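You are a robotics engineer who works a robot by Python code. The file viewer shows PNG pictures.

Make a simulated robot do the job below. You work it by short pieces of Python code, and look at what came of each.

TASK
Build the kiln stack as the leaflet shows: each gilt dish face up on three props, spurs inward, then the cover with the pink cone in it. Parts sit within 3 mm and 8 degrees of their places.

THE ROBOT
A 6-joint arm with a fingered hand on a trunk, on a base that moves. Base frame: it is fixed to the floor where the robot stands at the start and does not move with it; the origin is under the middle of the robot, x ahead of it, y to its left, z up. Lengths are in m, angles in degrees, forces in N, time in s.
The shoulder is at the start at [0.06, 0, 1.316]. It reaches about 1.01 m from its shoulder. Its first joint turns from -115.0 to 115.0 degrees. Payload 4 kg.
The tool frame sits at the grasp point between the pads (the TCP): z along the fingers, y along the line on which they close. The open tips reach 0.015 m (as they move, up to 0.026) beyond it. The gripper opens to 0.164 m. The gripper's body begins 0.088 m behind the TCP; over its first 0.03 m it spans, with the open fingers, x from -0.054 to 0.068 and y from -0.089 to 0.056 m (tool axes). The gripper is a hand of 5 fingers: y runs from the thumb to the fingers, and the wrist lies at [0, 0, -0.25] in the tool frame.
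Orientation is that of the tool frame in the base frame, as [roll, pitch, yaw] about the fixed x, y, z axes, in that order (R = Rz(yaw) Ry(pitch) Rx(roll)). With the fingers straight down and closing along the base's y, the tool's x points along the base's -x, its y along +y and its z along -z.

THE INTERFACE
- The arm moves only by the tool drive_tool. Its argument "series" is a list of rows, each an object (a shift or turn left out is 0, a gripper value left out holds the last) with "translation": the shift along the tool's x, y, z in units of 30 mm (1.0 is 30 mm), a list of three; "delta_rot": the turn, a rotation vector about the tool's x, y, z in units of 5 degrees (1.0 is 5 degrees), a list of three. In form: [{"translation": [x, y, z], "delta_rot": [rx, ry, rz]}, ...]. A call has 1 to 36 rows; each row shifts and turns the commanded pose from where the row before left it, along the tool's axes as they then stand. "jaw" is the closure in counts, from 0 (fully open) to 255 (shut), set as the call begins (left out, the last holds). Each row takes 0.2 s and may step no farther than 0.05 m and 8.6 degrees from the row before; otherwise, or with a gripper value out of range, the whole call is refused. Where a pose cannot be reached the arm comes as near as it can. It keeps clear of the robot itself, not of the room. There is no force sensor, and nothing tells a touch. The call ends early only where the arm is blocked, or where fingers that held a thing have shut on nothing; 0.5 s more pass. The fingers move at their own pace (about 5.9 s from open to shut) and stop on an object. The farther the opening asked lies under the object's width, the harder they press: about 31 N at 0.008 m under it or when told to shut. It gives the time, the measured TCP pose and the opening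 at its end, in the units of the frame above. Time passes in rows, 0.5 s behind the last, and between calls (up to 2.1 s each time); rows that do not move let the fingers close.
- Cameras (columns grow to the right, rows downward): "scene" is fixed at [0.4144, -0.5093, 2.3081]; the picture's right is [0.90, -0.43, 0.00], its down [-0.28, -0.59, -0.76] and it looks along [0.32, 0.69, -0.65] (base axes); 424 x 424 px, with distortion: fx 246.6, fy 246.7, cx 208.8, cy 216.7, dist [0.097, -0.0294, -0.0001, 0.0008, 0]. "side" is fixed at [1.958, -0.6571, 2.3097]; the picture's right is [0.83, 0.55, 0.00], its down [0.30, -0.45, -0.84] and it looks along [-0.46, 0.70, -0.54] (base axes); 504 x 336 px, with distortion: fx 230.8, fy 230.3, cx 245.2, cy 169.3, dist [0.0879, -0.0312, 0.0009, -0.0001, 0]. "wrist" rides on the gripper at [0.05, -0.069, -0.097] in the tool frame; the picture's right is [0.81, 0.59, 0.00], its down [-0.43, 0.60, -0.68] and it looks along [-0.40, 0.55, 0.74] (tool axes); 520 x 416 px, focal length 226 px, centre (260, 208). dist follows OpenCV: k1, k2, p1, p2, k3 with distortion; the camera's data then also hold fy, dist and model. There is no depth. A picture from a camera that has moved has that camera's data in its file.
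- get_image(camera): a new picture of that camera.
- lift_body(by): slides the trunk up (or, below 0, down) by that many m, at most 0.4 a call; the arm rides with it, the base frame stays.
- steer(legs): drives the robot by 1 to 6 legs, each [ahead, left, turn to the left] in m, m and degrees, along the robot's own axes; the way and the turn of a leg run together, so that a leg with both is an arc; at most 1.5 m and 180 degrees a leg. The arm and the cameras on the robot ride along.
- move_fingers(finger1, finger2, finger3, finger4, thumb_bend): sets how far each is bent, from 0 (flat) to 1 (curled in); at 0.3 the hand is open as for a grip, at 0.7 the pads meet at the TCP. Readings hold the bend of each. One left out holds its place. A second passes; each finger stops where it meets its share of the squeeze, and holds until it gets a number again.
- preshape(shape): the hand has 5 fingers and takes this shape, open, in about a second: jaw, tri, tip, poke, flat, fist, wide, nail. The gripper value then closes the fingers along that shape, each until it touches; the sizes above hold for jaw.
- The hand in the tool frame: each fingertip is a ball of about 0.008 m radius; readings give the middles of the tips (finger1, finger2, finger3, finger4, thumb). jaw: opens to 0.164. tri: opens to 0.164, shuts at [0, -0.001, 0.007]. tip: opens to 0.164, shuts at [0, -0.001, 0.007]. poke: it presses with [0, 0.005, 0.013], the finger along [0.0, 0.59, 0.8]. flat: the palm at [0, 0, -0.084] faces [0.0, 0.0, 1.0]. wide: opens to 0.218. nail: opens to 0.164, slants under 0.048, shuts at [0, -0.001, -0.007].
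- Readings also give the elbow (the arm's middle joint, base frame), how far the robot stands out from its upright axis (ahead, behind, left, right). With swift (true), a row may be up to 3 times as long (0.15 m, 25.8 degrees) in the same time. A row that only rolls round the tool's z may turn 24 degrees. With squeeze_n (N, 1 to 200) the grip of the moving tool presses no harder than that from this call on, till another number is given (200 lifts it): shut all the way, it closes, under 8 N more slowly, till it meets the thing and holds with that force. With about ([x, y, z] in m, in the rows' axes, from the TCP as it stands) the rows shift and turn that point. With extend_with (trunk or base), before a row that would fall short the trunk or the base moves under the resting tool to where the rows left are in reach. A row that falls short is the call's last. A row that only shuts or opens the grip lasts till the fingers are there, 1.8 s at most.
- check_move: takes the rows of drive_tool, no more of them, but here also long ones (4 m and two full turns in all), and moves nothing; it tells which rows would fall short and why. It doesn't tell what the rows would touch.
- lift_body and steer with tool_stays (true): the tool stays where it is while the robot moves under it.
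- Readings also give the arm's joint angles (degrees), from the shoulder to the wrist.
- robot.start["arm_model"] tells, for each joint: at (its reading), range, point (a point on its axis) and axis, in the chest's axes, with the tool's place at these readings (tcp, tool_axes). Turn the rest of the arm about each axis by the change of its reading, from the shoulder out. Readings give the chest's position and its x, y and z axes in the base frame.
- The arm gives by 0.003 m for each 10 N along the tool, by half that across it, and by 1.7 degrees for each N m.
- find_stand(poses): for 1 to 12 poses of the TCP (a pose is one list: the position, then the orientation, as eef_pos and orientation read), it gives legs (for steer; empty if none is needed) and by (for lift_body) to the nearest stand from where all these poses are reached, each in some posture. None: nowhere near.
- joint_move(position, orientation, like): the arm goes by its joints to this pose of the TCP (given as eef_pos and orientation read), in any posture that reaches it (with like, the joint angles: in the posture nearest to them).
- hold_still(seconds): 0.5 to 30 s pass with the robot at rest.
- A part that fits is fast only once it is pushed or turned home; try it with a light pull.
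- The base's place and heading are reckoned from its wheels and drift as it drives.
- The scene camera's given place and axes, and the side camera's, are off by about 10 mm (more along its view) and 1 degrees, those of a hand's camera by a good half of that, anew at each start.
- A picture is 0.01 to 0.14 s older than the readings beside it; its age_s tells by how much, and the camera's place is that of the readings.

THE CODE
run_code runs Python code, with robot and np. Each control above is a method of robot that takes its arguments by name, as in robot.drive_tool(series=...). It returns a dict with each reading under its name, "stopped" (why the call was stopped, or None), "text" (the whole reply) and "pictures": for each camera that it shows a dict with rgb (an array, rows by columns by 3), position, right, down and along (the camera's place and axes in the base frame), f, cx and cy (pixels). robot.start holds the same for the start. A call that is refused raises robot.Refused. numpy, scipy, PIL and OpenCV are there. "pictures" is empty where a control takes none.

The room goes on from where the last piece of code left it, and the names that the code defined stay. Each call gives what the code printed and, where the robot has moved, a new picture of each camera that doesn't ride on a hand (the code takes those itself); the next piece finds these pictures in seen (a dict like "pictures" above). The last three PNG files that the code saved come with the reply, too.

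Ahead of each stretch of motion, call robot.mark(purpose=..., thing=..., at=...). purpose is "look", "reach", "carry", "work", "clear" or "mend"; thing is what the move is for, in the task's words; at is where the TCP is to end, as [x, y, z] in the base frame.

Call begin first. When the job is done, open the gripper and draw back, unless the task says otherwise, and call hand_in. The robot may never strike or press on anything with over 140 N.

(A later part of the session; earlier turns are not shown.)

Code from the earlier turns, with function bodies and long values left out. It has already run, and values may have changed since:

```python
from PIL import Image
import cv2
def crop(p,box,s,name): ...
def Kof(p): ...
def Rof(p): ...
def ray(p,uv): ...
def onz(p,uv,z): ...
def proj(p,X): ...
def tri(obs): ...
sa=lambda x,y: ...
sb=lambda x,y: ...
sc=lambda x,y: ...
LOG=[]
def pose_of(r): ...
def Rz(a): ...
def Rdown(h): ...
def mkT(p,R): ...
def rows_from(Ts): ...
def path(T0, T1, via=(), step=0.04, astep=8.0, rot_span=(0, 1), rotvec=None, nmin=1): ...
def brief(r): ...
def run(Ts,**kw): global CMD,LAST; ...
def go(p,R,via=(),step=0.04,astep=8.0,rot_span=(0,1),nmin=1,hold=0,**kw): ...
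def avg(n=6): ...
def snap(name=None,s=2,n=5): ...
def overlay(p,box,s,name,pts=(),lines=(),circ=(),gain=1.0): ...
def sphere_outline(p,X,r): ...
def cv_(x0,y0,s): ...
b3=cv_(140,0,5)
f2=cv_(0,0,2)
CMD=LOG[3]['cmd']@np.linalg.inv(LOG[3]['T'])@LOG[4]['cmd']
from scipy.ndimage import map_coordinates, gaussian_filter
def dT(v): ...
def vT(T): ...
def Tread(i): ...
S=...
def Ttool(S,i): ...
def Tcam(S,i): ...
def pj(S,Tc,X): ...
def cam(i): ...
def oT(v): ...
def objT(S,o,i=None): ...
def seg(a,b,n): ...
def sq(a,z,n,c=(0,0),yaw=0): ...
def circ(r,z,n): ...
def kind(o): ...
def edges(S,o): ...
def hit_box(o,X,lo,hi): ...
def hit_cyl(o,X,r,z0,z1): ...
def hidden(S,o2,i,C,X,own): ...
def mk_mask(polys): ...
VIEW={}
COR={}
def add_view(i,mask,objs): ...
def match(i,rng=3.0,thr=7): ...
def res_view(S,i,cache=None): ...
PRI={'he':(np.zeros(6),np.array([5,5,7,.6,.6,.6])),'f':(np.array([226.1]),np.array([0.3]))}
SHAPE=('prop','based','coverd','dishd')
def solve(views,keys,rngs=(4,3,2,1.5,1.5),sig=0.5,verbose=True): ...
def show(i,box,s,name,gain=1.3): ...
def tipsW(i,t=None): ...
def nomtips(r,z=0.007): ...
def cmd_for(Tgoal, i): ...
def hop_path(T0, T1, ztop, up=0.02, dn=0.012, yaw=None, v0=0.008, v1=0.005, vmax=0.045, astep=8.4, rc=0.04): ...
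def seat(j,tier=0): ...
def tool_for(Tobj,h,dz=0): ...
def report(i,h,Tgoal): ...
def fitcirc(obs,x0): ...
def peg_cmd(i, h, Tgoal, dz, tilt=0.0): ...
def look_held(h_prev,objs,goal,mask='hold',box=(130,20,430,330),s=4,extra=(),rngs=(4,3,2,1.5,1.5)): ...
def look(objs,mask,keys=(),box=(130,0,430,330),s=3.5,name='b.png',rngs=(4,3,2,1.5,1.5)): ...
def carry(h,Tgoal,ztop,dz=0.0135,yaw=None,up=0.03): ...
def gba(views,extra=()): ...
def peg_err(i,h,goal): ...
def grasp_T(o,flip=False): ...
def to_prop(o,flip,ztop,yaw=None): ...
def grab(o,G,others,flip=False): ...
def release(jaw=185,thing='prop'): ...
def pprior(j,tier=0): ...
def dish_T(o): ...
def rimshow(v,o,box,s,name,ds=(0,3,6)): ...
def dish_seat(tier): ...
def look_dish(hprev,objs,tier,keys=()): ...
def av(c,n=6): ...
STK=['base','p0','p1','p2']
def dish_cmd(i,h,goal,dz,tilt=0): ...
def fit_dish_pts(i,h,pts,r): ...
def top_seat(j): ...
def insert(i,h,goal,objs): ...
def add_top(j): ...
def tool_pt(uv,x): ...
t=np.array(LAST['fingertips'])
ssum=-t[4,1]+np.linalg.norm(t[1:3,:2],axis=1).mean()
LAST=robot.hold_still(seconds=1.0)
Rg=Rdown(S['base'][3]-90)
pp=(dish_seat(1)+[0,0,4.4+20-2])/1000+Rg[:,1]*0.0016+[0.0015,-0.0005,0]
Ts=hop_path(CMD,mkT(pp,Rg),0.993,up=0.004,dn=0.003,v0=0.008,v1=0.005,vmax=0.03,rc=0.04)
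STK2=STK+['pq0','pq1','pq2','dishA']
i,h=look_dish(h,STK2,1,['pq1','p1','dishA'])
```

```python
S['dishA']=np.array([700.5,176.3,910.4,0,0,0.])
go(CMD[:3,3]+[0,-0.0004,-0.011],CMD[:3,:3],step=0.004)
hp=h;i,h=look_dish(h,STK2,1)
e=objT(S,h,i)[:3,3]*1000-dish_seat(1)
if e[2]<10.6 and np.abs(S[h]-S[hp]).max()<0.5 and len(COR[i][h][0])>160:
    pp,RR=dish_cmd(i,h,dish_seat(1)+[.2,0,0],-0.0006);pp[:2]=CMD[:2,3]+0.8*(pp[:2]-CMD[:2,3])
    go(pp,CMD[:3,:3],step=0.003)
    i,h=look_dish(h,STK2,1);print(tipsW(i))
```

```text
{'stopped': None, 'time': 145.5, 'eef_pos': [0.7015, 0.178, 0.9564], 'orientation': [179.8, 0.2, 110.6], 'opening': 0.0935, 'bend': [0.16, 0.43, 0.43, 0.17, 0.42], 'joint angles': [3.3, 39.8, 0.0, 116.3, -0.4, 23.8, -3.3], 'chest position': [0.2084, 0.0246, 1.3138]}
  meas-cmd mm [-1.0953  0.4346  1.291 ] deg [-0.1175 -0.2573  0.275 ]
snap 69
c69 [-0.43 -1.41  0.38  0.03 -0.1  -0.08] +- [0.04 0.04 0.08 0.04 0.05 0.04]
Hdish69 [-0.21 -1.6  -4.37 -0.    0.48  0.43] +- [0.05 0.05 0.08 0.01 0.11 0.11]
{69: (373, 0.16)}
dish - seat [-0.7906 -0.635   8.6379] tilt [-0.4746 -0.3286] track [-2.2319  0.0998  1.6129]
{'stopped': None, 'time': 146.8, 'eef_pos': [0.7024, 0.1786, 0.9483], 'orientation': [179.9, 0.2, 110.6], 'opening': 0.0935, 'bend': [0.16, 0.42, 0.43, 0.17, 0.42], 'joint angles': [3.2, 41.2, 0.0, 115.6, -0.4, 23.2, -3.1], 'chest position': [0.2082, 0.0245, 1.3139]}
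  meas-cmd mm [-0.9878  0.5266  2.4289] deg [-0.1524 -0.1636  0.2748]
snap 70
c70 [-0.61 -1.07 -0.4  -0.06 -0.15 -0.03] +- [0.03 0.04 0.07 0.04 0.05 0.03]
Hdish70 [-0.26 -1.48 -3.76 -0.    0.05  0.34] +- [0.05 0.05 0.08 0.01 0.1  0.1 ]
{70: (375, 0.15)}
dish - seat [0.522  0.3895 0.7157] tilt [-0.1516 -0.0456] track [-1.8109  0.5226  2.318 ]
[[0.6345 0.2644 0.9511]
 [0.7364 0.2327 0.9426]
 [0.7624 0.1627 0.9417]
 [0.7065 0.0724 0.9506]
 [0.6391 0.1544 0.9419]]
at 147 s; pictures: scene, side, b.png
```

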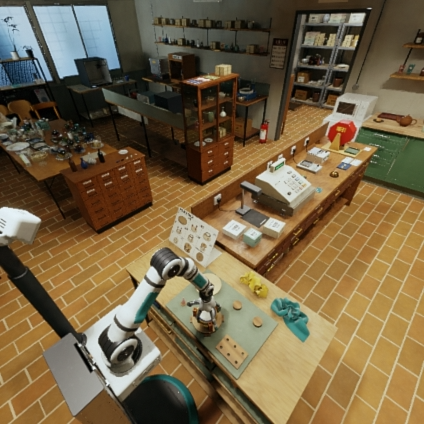

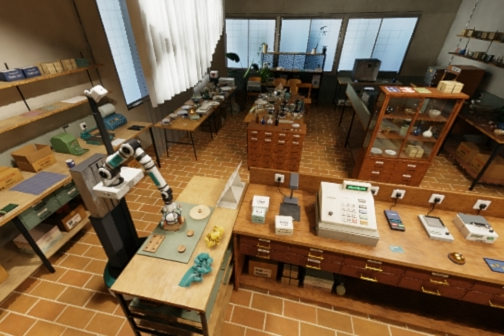

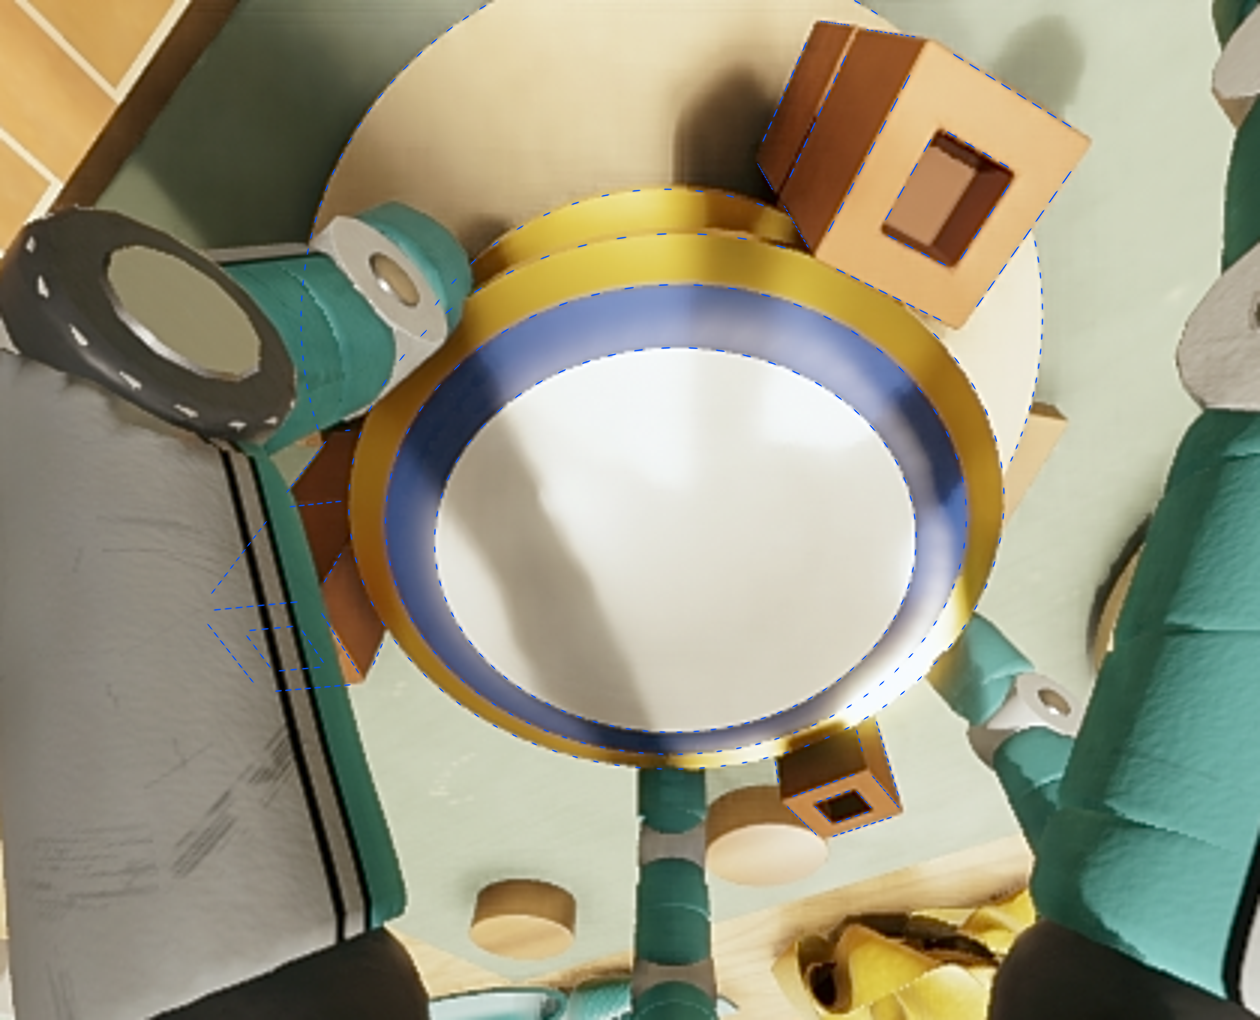

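```python
robot.mark(purpose='clear',thing='gilt dish',at=(CMD[:3,3]+[0,0,0.045]).tolist())
LAST=robot.move_fingers(finger1=0,finger4=0,finger2=0.36,finger3=0.36,thumb_bend=0.36);brief(LAST);print(LAST['fingertips'])
t=np.array(LAST['fingertips']);assert -t[4,1]>0.073 and np.linalg.norm(t[1:3,:2],axis=1).min()>0.071
go(CMD[:3,3]+[0.001,0.002,0.045],CMD[:3,:3],via=[CMD[:3,3]+[0,0,0.035]],step=0.014)
S['dishB']=np.r_[dish_seat(1),0,0,0];PRI['dishB']=(S['dishB'].copy(),np.array([10,10,10,.01,5,5]))
i=look(STK2+['dishB','cover'],'dpre',['dishB','pq0','pq1','pq2'],box=(40,0,460,340),s=3,name='a.png');print(dish_seat(1));iB=i
def covercrop(v,s):
    c=cam(v);u=proj(c,(circ(95,0,60)[:,:3]+S['cover'])/1000);u2=proj(c,(circ(95,-18,60)[:,:3]+S['cover'])/1000);u=np.vstack([u,u2])
    x0,y0=np.floor(u.min(0)).astype(int);x1,y1=np.ceil(u.max(0)).astype(int);y1=(y0+y1)//2+4
    a=(255*(LOG[v]['rgb']/255.)**.7).astype(np.uint8);im=Image.fromarray(a).crop((x0,y0,x1,y1));return np.array(im.resize((1200,int(1200*(y1-y0)/(x1-x0))),Image.BICUBIC))
Image.fromarray(np.vstack([covercrop(v,1) for v in (5,6,15,44,13)])).save('b.png')
```

```text
{'stopped': None, 'time': 148.1, 'eef_pos': [0.7024, 0.1784, 0.9478], 'orientation': [179.8, 0.2, 110.6], 'opening': 0.1054, 'bend': [0.0, 0.38, 0.38, 0.0, 0.38], 'joint angles': [3.2, 41.2, 0.0, 115.6, -0.4, 23.0, -3.2], 'chest position': [0.2084, 0.0245, 1.3138]}
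[[0.1118, -0.0371, -0.0108], [0.0432, 0.0592, 0.0067], [-0.0425, 0.0605, 0.0062], [-0.1122, -0.0361, -0.0112], [0.0001, -0.0765, 0.0057]]
{'stopped': None, 'time': 150.0, 'eef_pos': [0.7023, 0.1802, 0.9924], 'orientation': [179.8, 0.2, 110.6], 'opening': 0.1055, 'bend': [0.0, 0.36, 0.36, 0.0, 0.36], 'joint angles': [3.2, 34.9, 0.0, 117.2, -0.3, 27.7, -3.3], 'chest position': [0.2082, 0.0244, 1.3138]}
  meas-cmd mm [-2.0878  0.1266  1.5289] deg [-0.1175 -0.2573  0.275 ]
snap 71
c71 [-0.02 -0.67  0.54 -0.03 -0.03  0.01] +- [0.21 0.14 0.2  0.08 0.1  0.05]
dishB [700.13 178.27 944.02  -0.     0.1    0.05] +- [0.11 0.14 0.24 0.01 0.18 0.18]
pq0 [767.67 202.34 955.48 199.86  -0.05   0.01] +- [0.42 0.17 0.38 0.62 0.19 0.19]
pq1 [644.3  224.5  956.19 321.71   0.08  -0.12] +- [0.14 0.16 0.35 0.46 0.17 0.18]
pq2 [687.03 106.54 955.69 442.29  -0.04   0.01] +- [0.22 0.29 0.39 0.54 0.19 0.18]
{71: (481, 0.13)}
[699.595  177.9096 943.709 ]
at 150 s; pictures: scene, side, a.png, b.png
```

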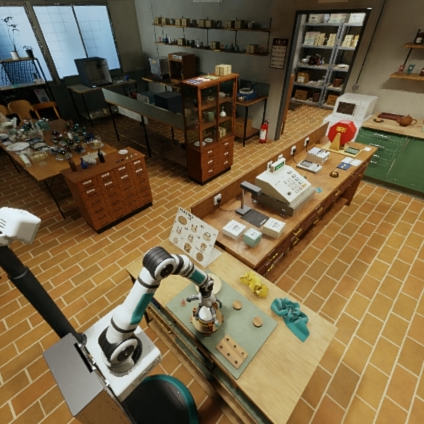

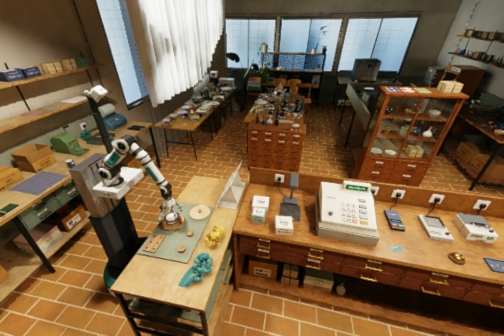

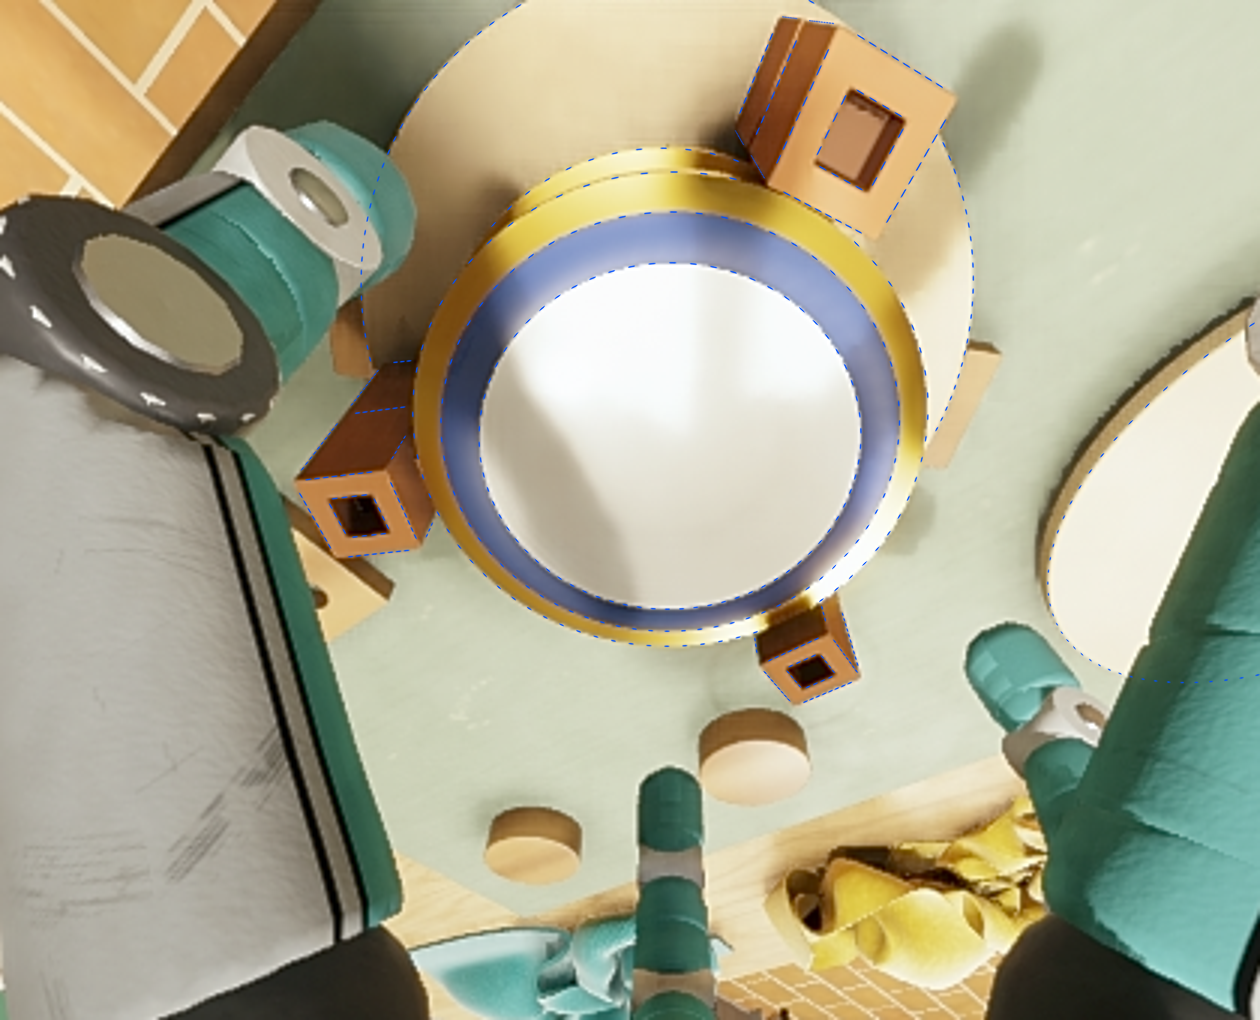

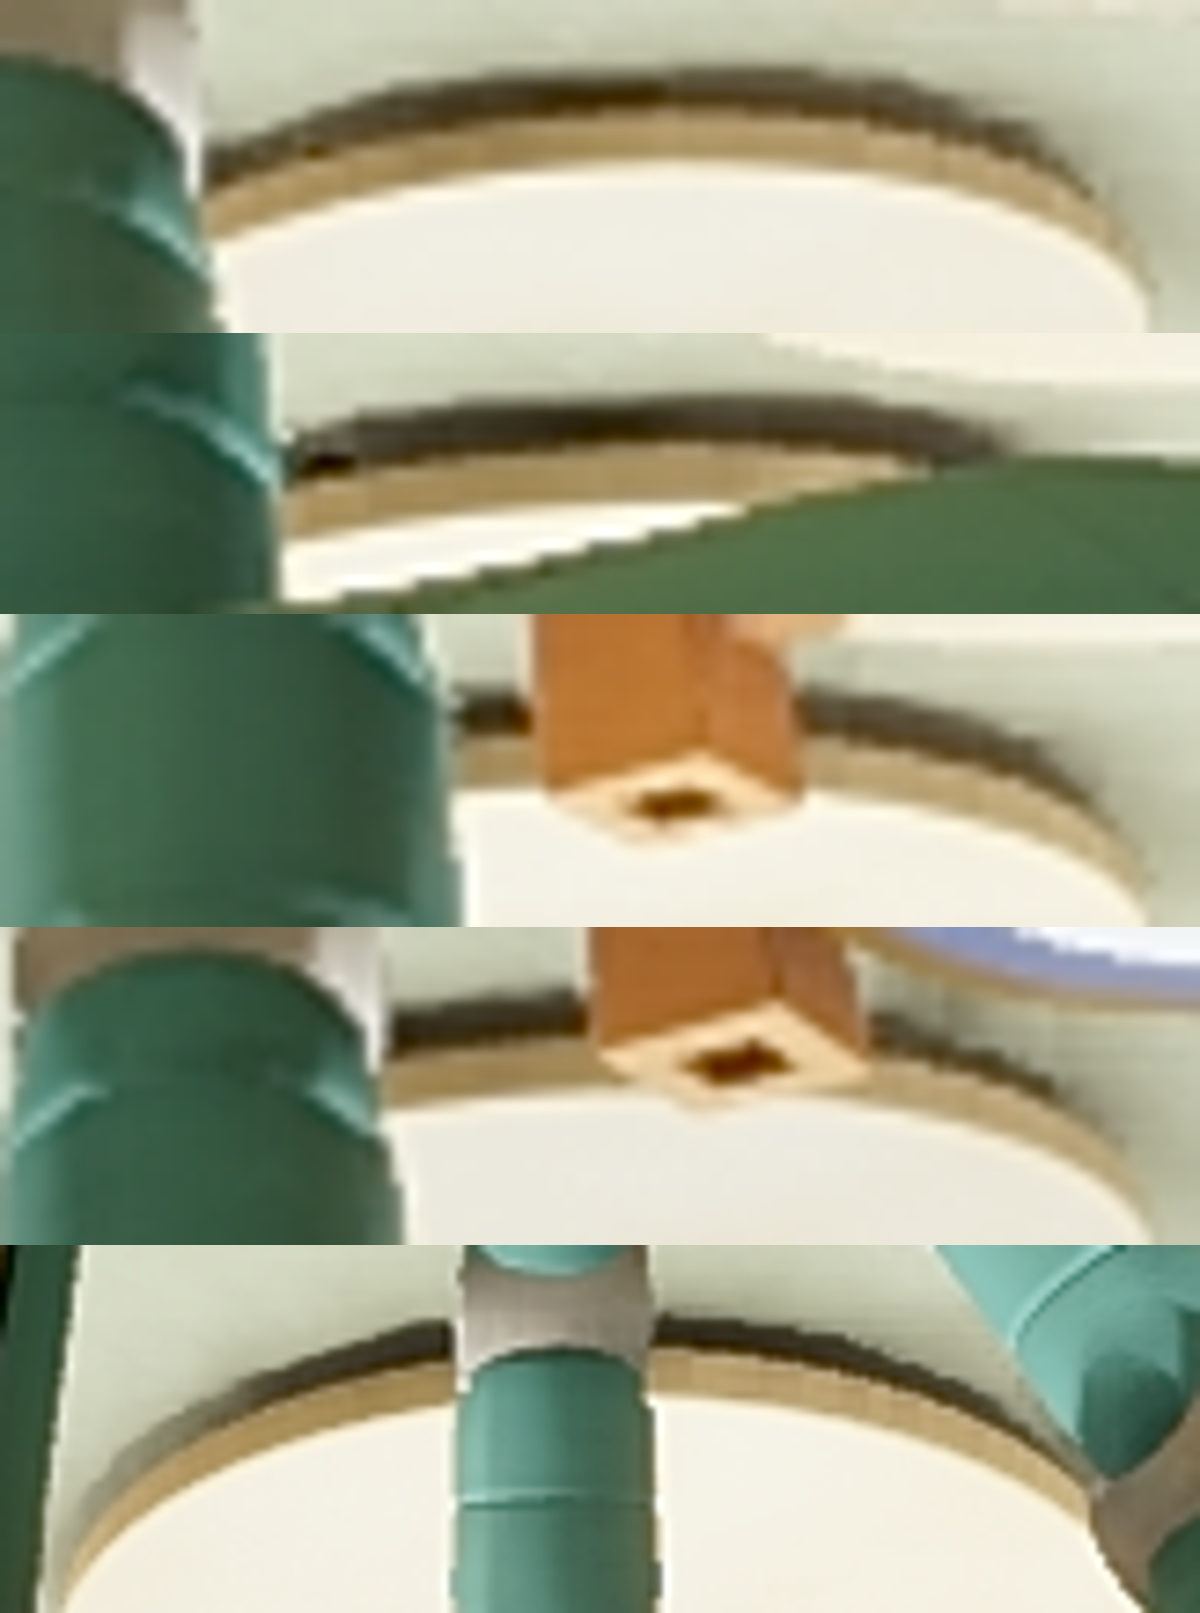

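```python
def cbox(v):
    c=cam(v);u=proj(c,(circ(95,0,60)[:,:3]+S['cover'])/1000);u2=proj(c,(circ(95,-18,60)[:,:3]+S['cover'])/1000);u=np.vstack([u,u2])
    x0,y0=np.floor(u.min(0)).astype(int);x1,y1=np.ceil(u.max(0)).astype(int);y1=(y0+y1)//2+4;return x0,y0,x1,y1
for v,(x,y) in ((5,(320,146)),(6,(325,452-333))):
    x0,y0,x1,y1=cbox(v);uv=cv_(x0,y0,1200/(x1-x0))(x,y);print(uv)
    for z in (871,872,873,874,875):
        X=onz(cam(v),uv,z/1000)*1000-S['cover'];print(v,z,np.hypot(*X[:2]).round(1),np.degrees(np.arctan2(X[1],X[0])).round(1))
# mat height from its corners
print(tri([(cam(5),f2(121,457)),(cam(6),f2(37,526)),(cam(62),f2(492,490))]))
def strip(v,th0=-180,th1=180,r=72.3):
    th=np.radians(np.arange(th0,th1,0.3));zz=np.arange(4,-22,-0.25)
    X=np.stack(np.broadcast_arrays(r*np.cos(th)[None],r*np.sin(th)[None],zz[:,None]),-1)+S['cover']
    Tc=Tcam(S,v);u=pj(S,Tc,X.reshape(-1,3)/1000).reshape(len(zz),len(th),2).astype(np.float32)
    a=cv2.remap(LOG[v]['rgb'],u[...,0],u[...,1],cv2.INTER_CUBIC);return (255*(a/255.)**.55).astype(np.uint8)
Im=np.vstack([strip(v,-200,20) for v in (5,6,7,15,44,45,13,26,37)])
for k,t in enumerate(range(-200,20,20)): cv2.putText(Im,str(t),(int((t+200)/.3),12),0,.4,(255,0,0),1);Im[::8,int((t+200)/.3)]=(255,0,0)
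Image.fromarray(Im).resize((1320,1300)).save('b.png')
crop(np.ascontiguousarray(LOG[2]['rgb'][::-1,::-1]),(300,255,395,340),12,'a.png')
```

```text
(np.float64(288.5), np.float64(316.45))
5 871 72.4 -64.5
5 872 74.5 -65.6
5 873 76.6 -66.6
5 874 78.8 -67.6
5 875 80.9 -68.5
(np.float64(287.0416666666667), np.float64(347.21833333333336))
6 871 71.2 -63.7
6 872 74.1 -65.2
6 873 77.1 -66.7
6 874 80.1 -68.0
6 875 83.1 -69.2
(array([ 1.0665, -0.026 ,  0.871 ]), [0.0011, 0.0002, 0.001])
at 150 s; pictures: b.png, a.png
```

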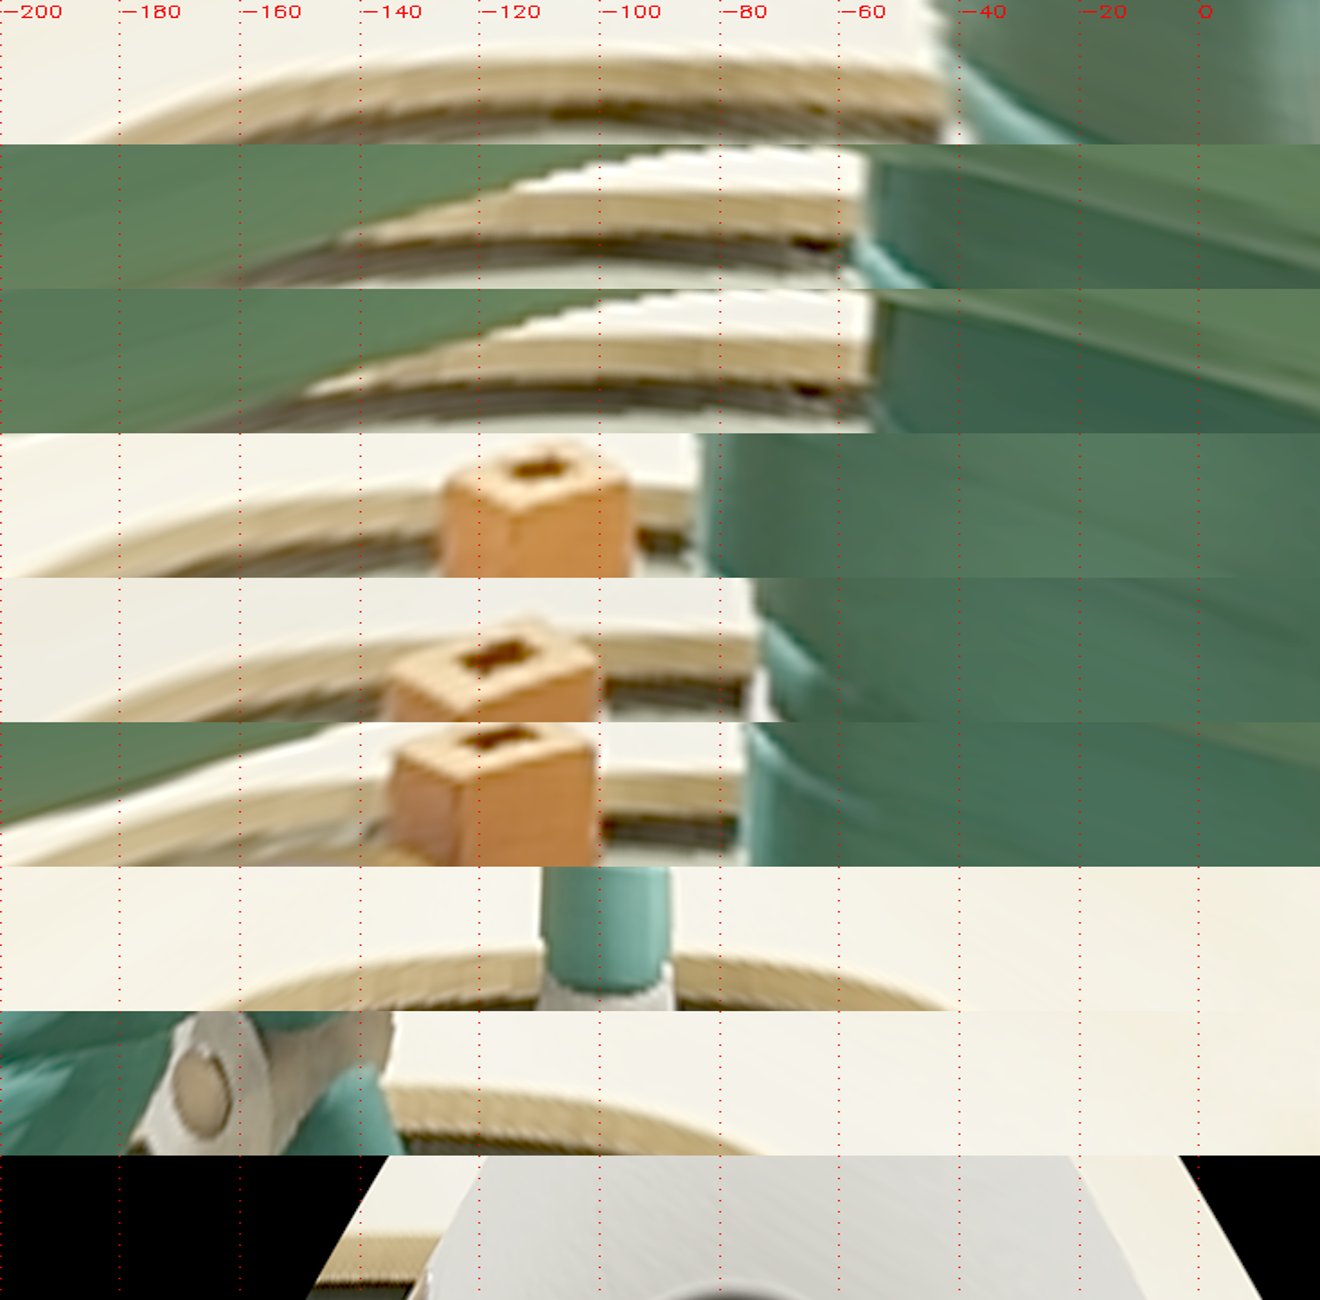

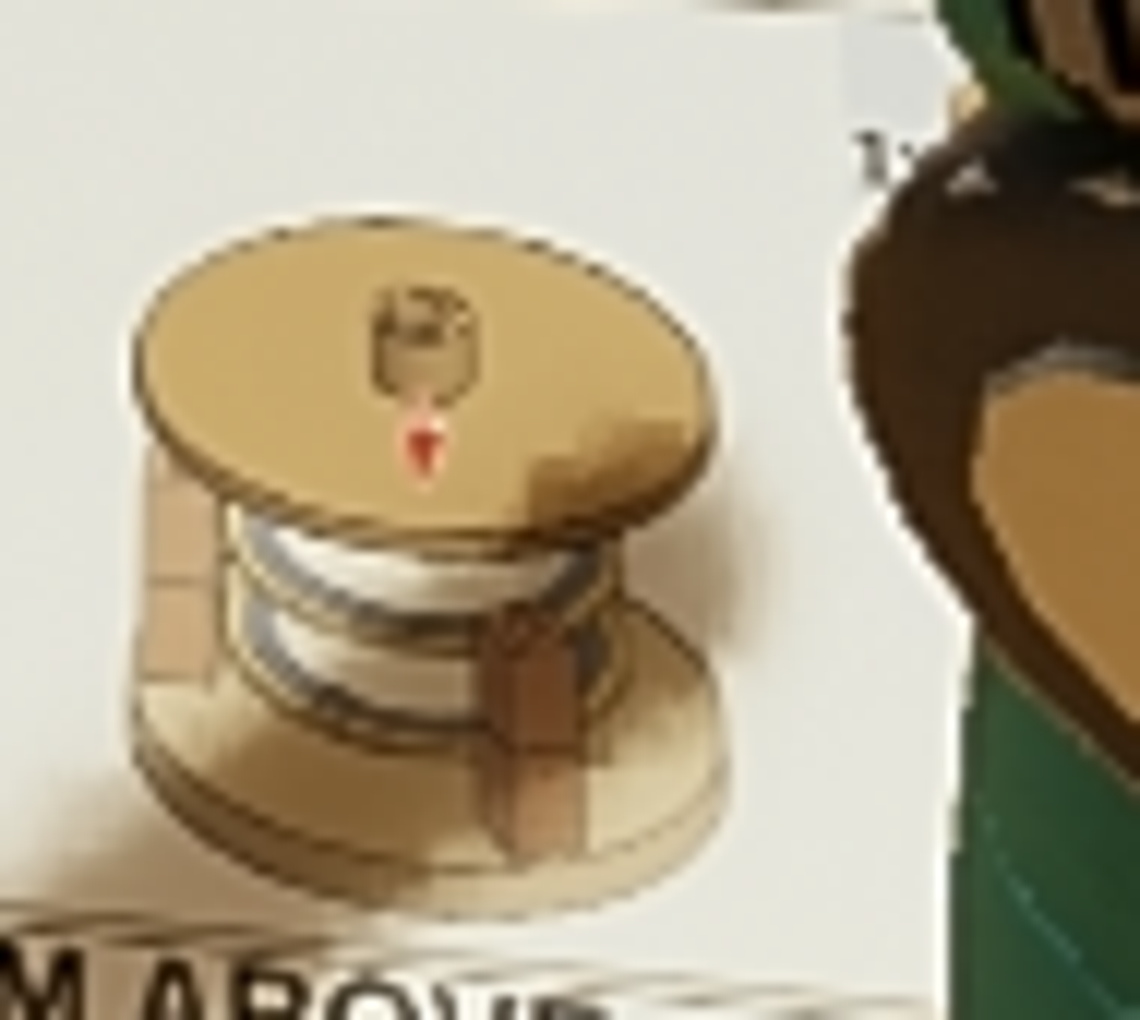

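```python
def hp_(a,s1=0.7,s2=4,g=25):
    y=a.astype(float).mean(2);return np.clip(128+g*(gaussian_filter(y,s1)-gaussian_filter(y,s2)),0,255).astype(np.uint8)
crop(hp_(LOG[3]['rgb']),(140,0,380,245),4,'a.png')
crop(hp_(LOG[8]['rgb']),(190,0,420,330),3.5,'b.png')
```

```text
at 150 s; pictures: a.png, b.png
```

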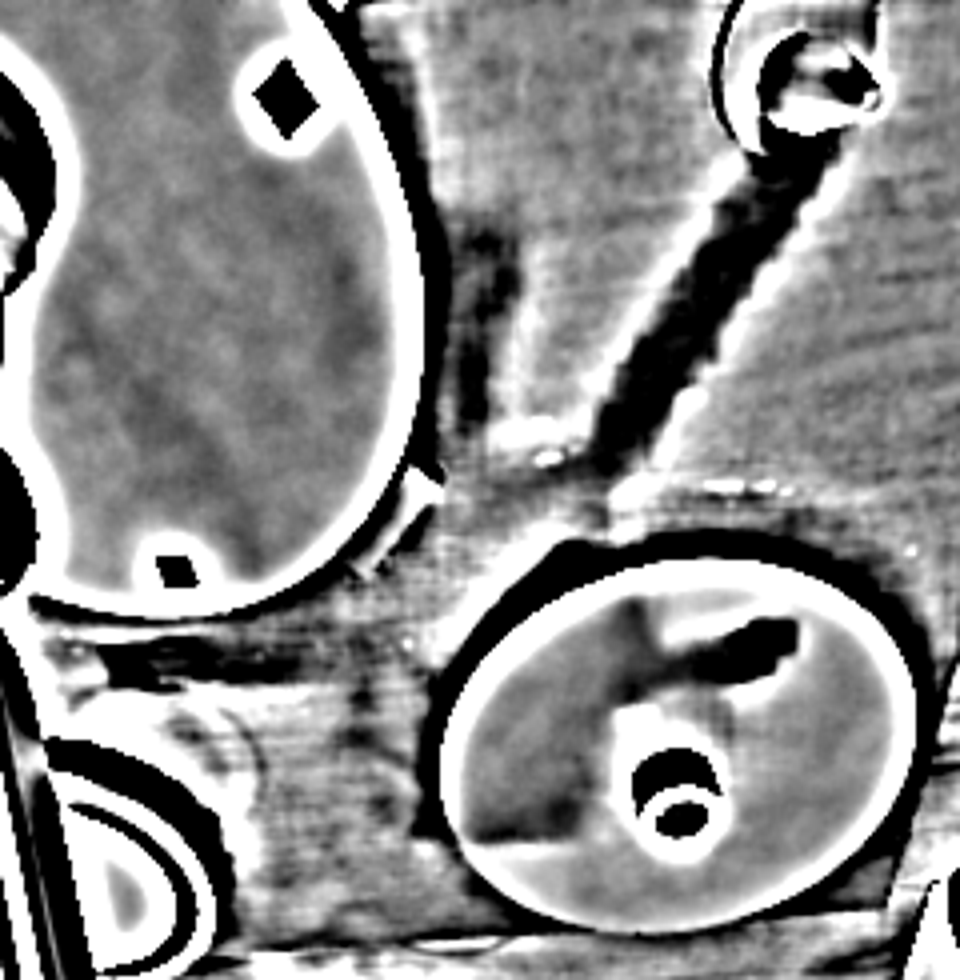

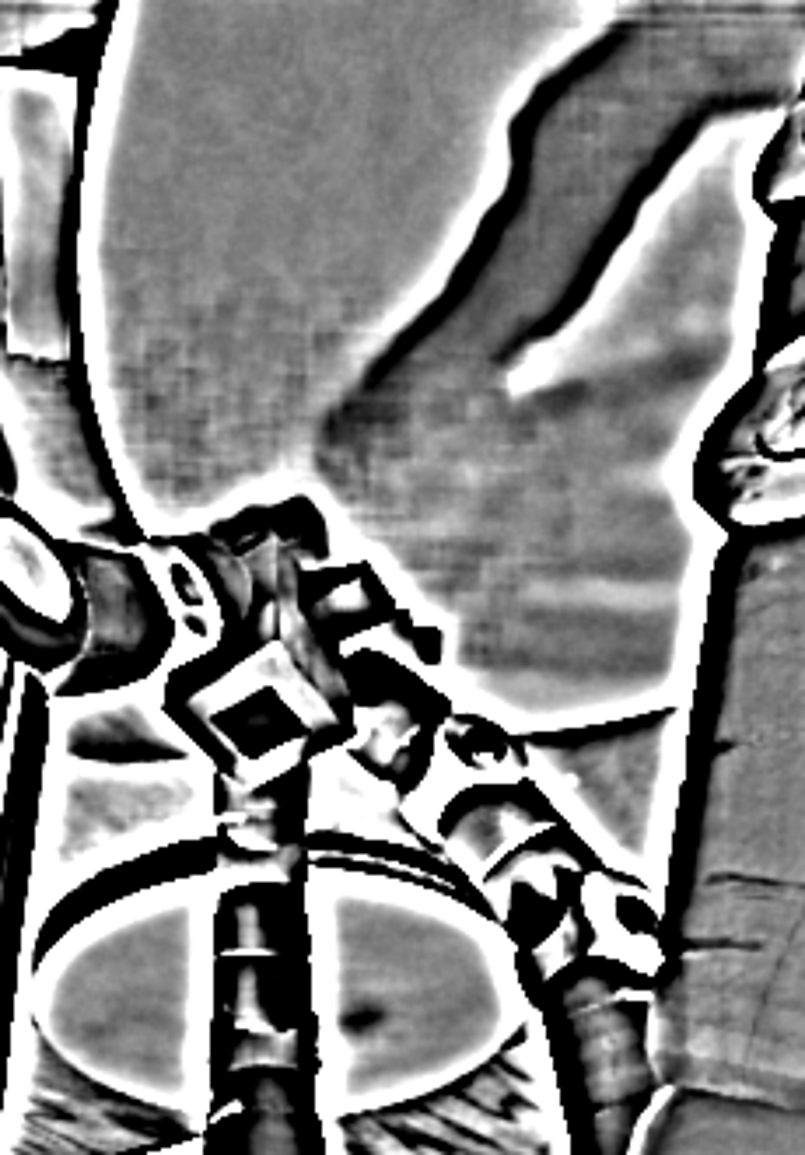

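```python
def rim_profile(v,o,R,z=0,rng=1.6,n=1440):
    V=VIEW[v];Tc=Tcam(S,v);T=objT(S,o,v);th=np.arange(n)/n*2*np.pi
    f=lambda r,t:np.c_[r*np.cos(t),r*np.sin(t),0*t+z]/1000@T[:3,:3].T+T[:3,3]
    X=f(R,th);u=pj(S,Tc,X);t=pj(S,Tc,f(R,th+1e-3))-u;t/=np.linalg.norm(t,axis=1)[:,None];nn=np.c_[-t[:,1],t[:,0]]
    k=((pj(S,Tc,f(R+.1,th))-u)*nn).sum(1)/.1
    ok=(u[:,0]>4)&(u[:,0]<515)&(u[:,1]>4)&(u[:,1]<411)&((X-Tc[:3,3])@Tc[:3,2]>.02)
    for o2 in V['objs']:
        if o2!=o: ok&=~hidden(S,o2,v,Tc[:3,3],X,False)
    idx=np.where(ok)[0];idx=idx[~V['mask'][u[idx,1].round().astype(int),u[idx,0].round().astype(int)]]
    s=np.arange(-rng,rng+.01,.1);G=u[idx,None]+s[None,:,None]*nn[idx,None]
    smp=lambda G:np.stack([map_coordinates(V['im'][...,c],[G[...,1],G[...,0]],order=3,mode='nearest') for c in range(3)],-1)
    g=np.linalg.norm(smp(G+nn[idx,None]*.5)-smp(G-nn[idx,None]*.5),axis=-1);j=g.argmax(1);good=(j>0)&(j<len(s)-1)&(g.max(1)>10)
    return th[idx][good],(s[j]/k[idx])[good],abs(k[idx][good])
def spectrum(prof,Ns=range(16,140)):
    out=[]
    for N in Ns:
        num=0;den=0
        for th,r,k in prof:
            if len(th)<40: continue
            W=np.exp(-.5*((np.angle(np.exp(1j*(th[:,None]-th[None]))))/.12)**2) if not hasattr(spectrum,'c') or id(th) not in spectrum.c else None
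            if not hasattr(spectrum,'c'): spectrum.c={}
            if W is not None: spectrum.c[id(th)]=(th,np.clip((r-W@r/W.sum(1))*k,-.5,.5)/k)
            d=spectrum.c[id(th)][1];num+=(k*k*d*np.exp(1j*N*th)).sum();den+=(k*k).sum()
        out.append((N,2*abs(num)/max(den,1e-9),np.degrees(np.angle(num))/N))
    return np.array(out)
pb=[rim_profile(v,'base',S['based'][0]) for v in (3,4,8,9,13,14,18,20,23,26,30,34,37,42)]
sp=spectrum(pb);print('base',sp[np.argsort(-sp[:,1])[:5]])
pc=[rim_profile(v,'cover',S['coverd'][0]) for v in (3,4,8,9,10,11,13,14,23,24,26,47,48,50,59,61,71)]
sp=spectrum(pc);print('cover',sp[np.argsort(-sp[:,1])[:5]])
def sidestrip(v,o,R,th0,th1):
    th=np.radians(np.arange(th0,th1,0.15));zz=np.arange(2,-9,-0.2);T=objT(S,o,v)
    X=np.stack(np.broadcast_arrays(R*np.cos(th)[None],R*np.sin(th)[None],zz[:,None]),-1)/1000@T[:3,:3].T+T[:3,3]
    u=pj(S,Tcam(S,v),X.reshape(-1,3)).reshape(len(zz),len(th),2).astype(np.float32)
    a=cv2.remap(LOG[v]['rgb'],u[...,0],u[...,1],cv2.INTER_CUBIC).astype(float);return np.clip((a-[165,140,90])*3+128,0,255).astype(np.uint8)
Im=np.vstack([sidestrip(v,'cover',87.7,-200,-20) for v in (8,10,13,14,23,26,47,50,71,37)])
for t in range(-200,-20,10): cv2.putText(Im,str(t),(int((t+200)/.15),9),0,.35,(255,0,0),1);Im[::55,int((t+200)/.15)]=(255,0,0)
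Image.fromarray(Im).resize((1200,1100)).save('a.png')
```

```text
base [[72.      0.0331  0.0636]
 [71.      0.0181 -2.1428]
 [69.      0.0138  1.7076]
 [73.      0.0135  2.1705]
 [33.      0.0113 -2.3465]]
cover [[72.      0.0225  0.271 ]
 [25.      0.018  -0.2549]
 [41.      0.0142 -0.0927]
 [33.      0.0136  3.8661]
 [71.      0.0135  1.8521]]
at 150 s; pictures: a.png
```

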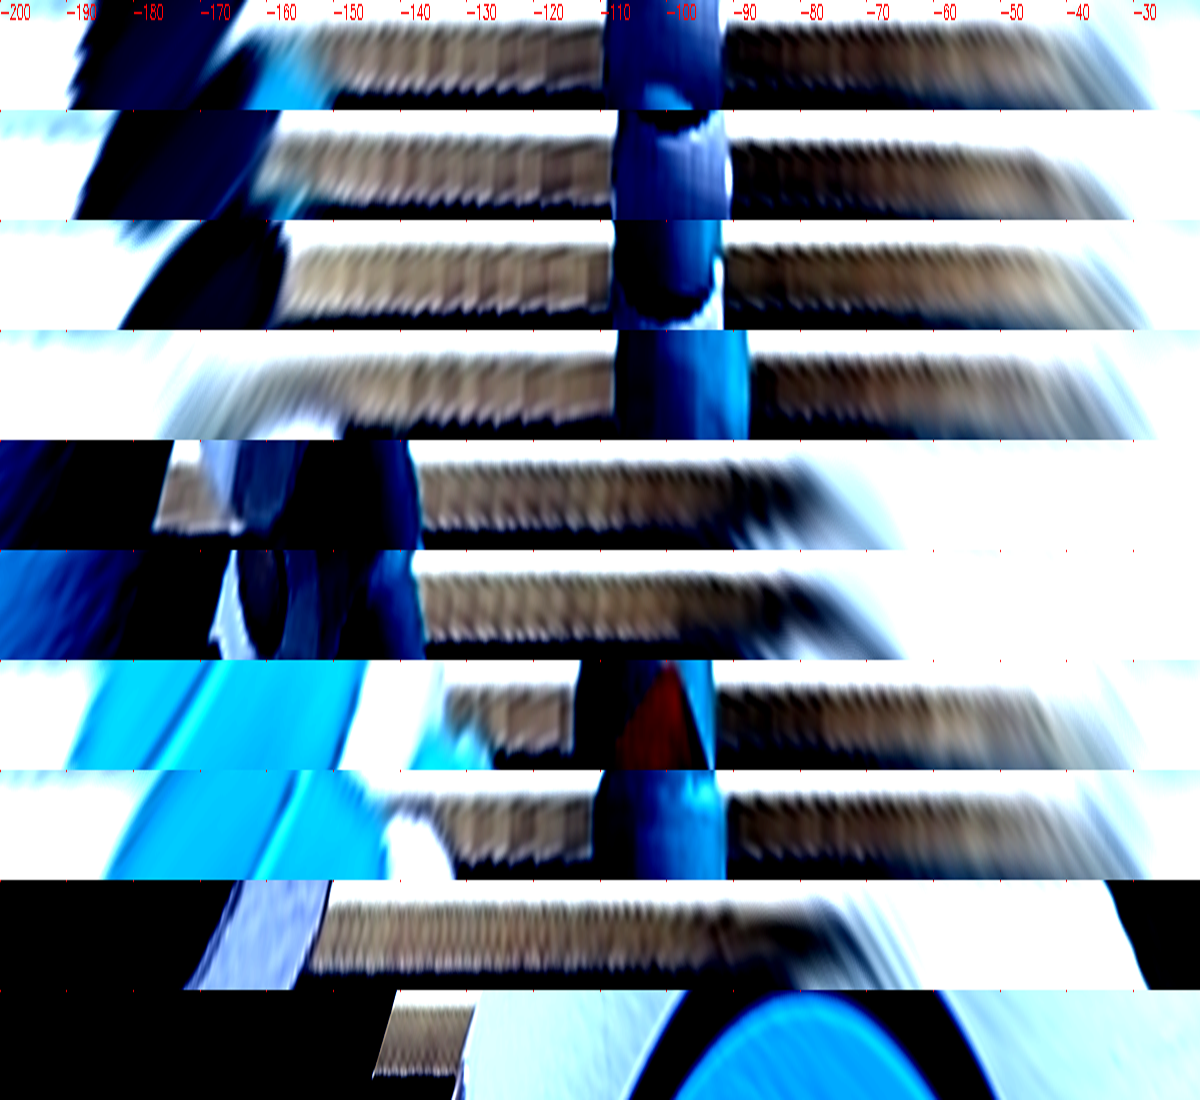

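```python
_kind,_edges,_hidden,_objT=kind,edges,hidden,objT
def kind(o): return o if o[0]=='L' else _kind(o)
def rect(a,b,n): C=np.array([[a,b,0],[-a,b,0],[-a,-b,0],[a,-b,0.]]);return [np.c_[C[k]+(C[(k+1)%4]-C[k])*np.linspace(.02,.98,n)[:,None],np.tile((C[(k+1)%4]-C[k])/np.linalg.norm(C[(k+1)%4]-C[k]),(n,1))] for k in range(4)]
def edges(S,o):
    if o[0]!='L': return _edges(S,o)
    if o=='Lrack':
        a,b,dx,dy,r,ox=S['rackd'];E=rect(a,b,40)+[circ(r,0,14)+[x*dx+ox,y*dy,0,0,0,0] for x in(-1,1) for y in(-1,0,1)]
    elif o=='Lmat': E=rect(*S['matd'],90)
    elif o=='Lhold': E=[circ(S['holdd'][0],0,36)]
    else: E=[circ(S['pedd'][0],0,40)]
    E=np.vstack(E);E[:,:3]/=1000;return E
def hidden(S,o2,i,C,X,own):
    if o2[0]=='L': return np.zeros(len(X),bool)
    return _hidden(S,o2,i,C,X,own)
SHAPE=SHAPE+('rackd','matd','pedd','holdd')
u44=cv_(130,0,3.5);zr=(S['ztop'][0]-S['prop'][1])/1000
c1_,c2_=onz(cam(44),u44(132,281),zr),onz(cam(44),u44(910,594),zr);print(c1_,c2_)
cc=(c1_+c2_)/2*1000;ab=abs((c1_-c2_)/2*1000@Rz(20.3))
S['Lrack']=np.r_[cc,20.3];S['rackd']=np.array([ab[0],ab[1],27.4,51.8,7,0.])
u71=cv_(40,0,3);u47=cv_(0,0,2.5)
pe1=tri([(cam(71),u71(755,765)),(cam(47),u47(218,348))]);print(pe1)
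S['Lped1']=pe1[0]*1000;S['Lped2']=onz(cam(71),u71(532,853),pe1[0][2])*1000;S['pedd']=np.array([np.linalg.norm(onz(cam(71),u71(810,765),pe1[0][2])-pe1[0])*1000])
m1=onz(cam(62),f2(492,490),0.8715);m2=onz(cam(15),cv_(100,0,3)(565,94),0.8715);m3=onz(cam(3),b3(1109,1135),0.8715);print(m1,m2,m3)
S['Lmat']=np.r_[(m2+m3)/2*1000,20.3];S['matd']=abs((m2-m3)/2*1000@Rz(20.3))[:2]
LM=['Lrack','Lped1','Lped2','Lmat']
VS=[1,3,4,5,14,15,18,23,30,43,44,47,50,53,56,59,68,71]
S['p1e']=S['p1'].copy();S['p0e']=S['p0'].copy();S['p2e']=S['p2'].copy()
for j in range(3): PRI['p%de'%j]=PRI['p%d'%j]
for v in VS:
    if v<=30: VIEW[v]['objs']=[o+'e' if o in('p0','p1','p2') else o for o in VIEW[v]['objs']]
    VIEW[v]['objs']+=[o for o in LM if (v>30 or 'ped' not in o) and o not in VIEW[v]['objs']]
solve(VS,LM+['rackd','matd','pedd'],rngs=(4,3,2,1.5))
show(71,(0,0,520,416),2.5,'a.png');show(44,(0,0,520,416),2.5,'b.png')
```

```text
[ 0.8134 -0.0935  0.8854] [0.6729 0.0124 0.8854]
(array([0.911 , 0.1695, 0.8827]), [0.0008, 0.0008])
[ 1.0674 -0.0263  0.8715] [ 0.7041 -0.1614  0.8715] [0.8651 0.5158 0.8715]
Lrack [743.16 -39.86 884.53  20.48] +- [0.04 0.03 0.05 0.04]
Lped1 [905.   169.17 892.15] +- [0.18 0.08 0.15]
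Lped2 [963.97  25.23 888.1 ] +- [0.68 0.33 0.36]
Lmat [784.89 177.48 871.97  20.34] +- [0.06 0.06 0.06 0.01]
rackd [47.81 74.72 27.46 51.95  7.12  0.05] +- [0.04 0.03 0.07 0.07 0.05 0.08]
matd [193.87 289.04] +- [0.07 0.05]
pedd [27.47] +- [0.05]
{1: (1516, 0.16), 3: (506, 0.14), 4: (672, 0.14), 5: (903, 0.21), 14: (313, 0.15), 15: (693, 0.2), 18: (395, 0.18), 23: (504, 0.21), 30: (604, 0.23), 43: (755, 0.23), 44: (678, 0.18), 47: (362, 0.18), 50: (332, 0.17), 53: (504, 0.22), 56: (477, 0.19), 59: (612, 0.22), 68: (489, 0.2), 71: (661, 0.15)}
at 150 s; pictures: a.png, b.png
```

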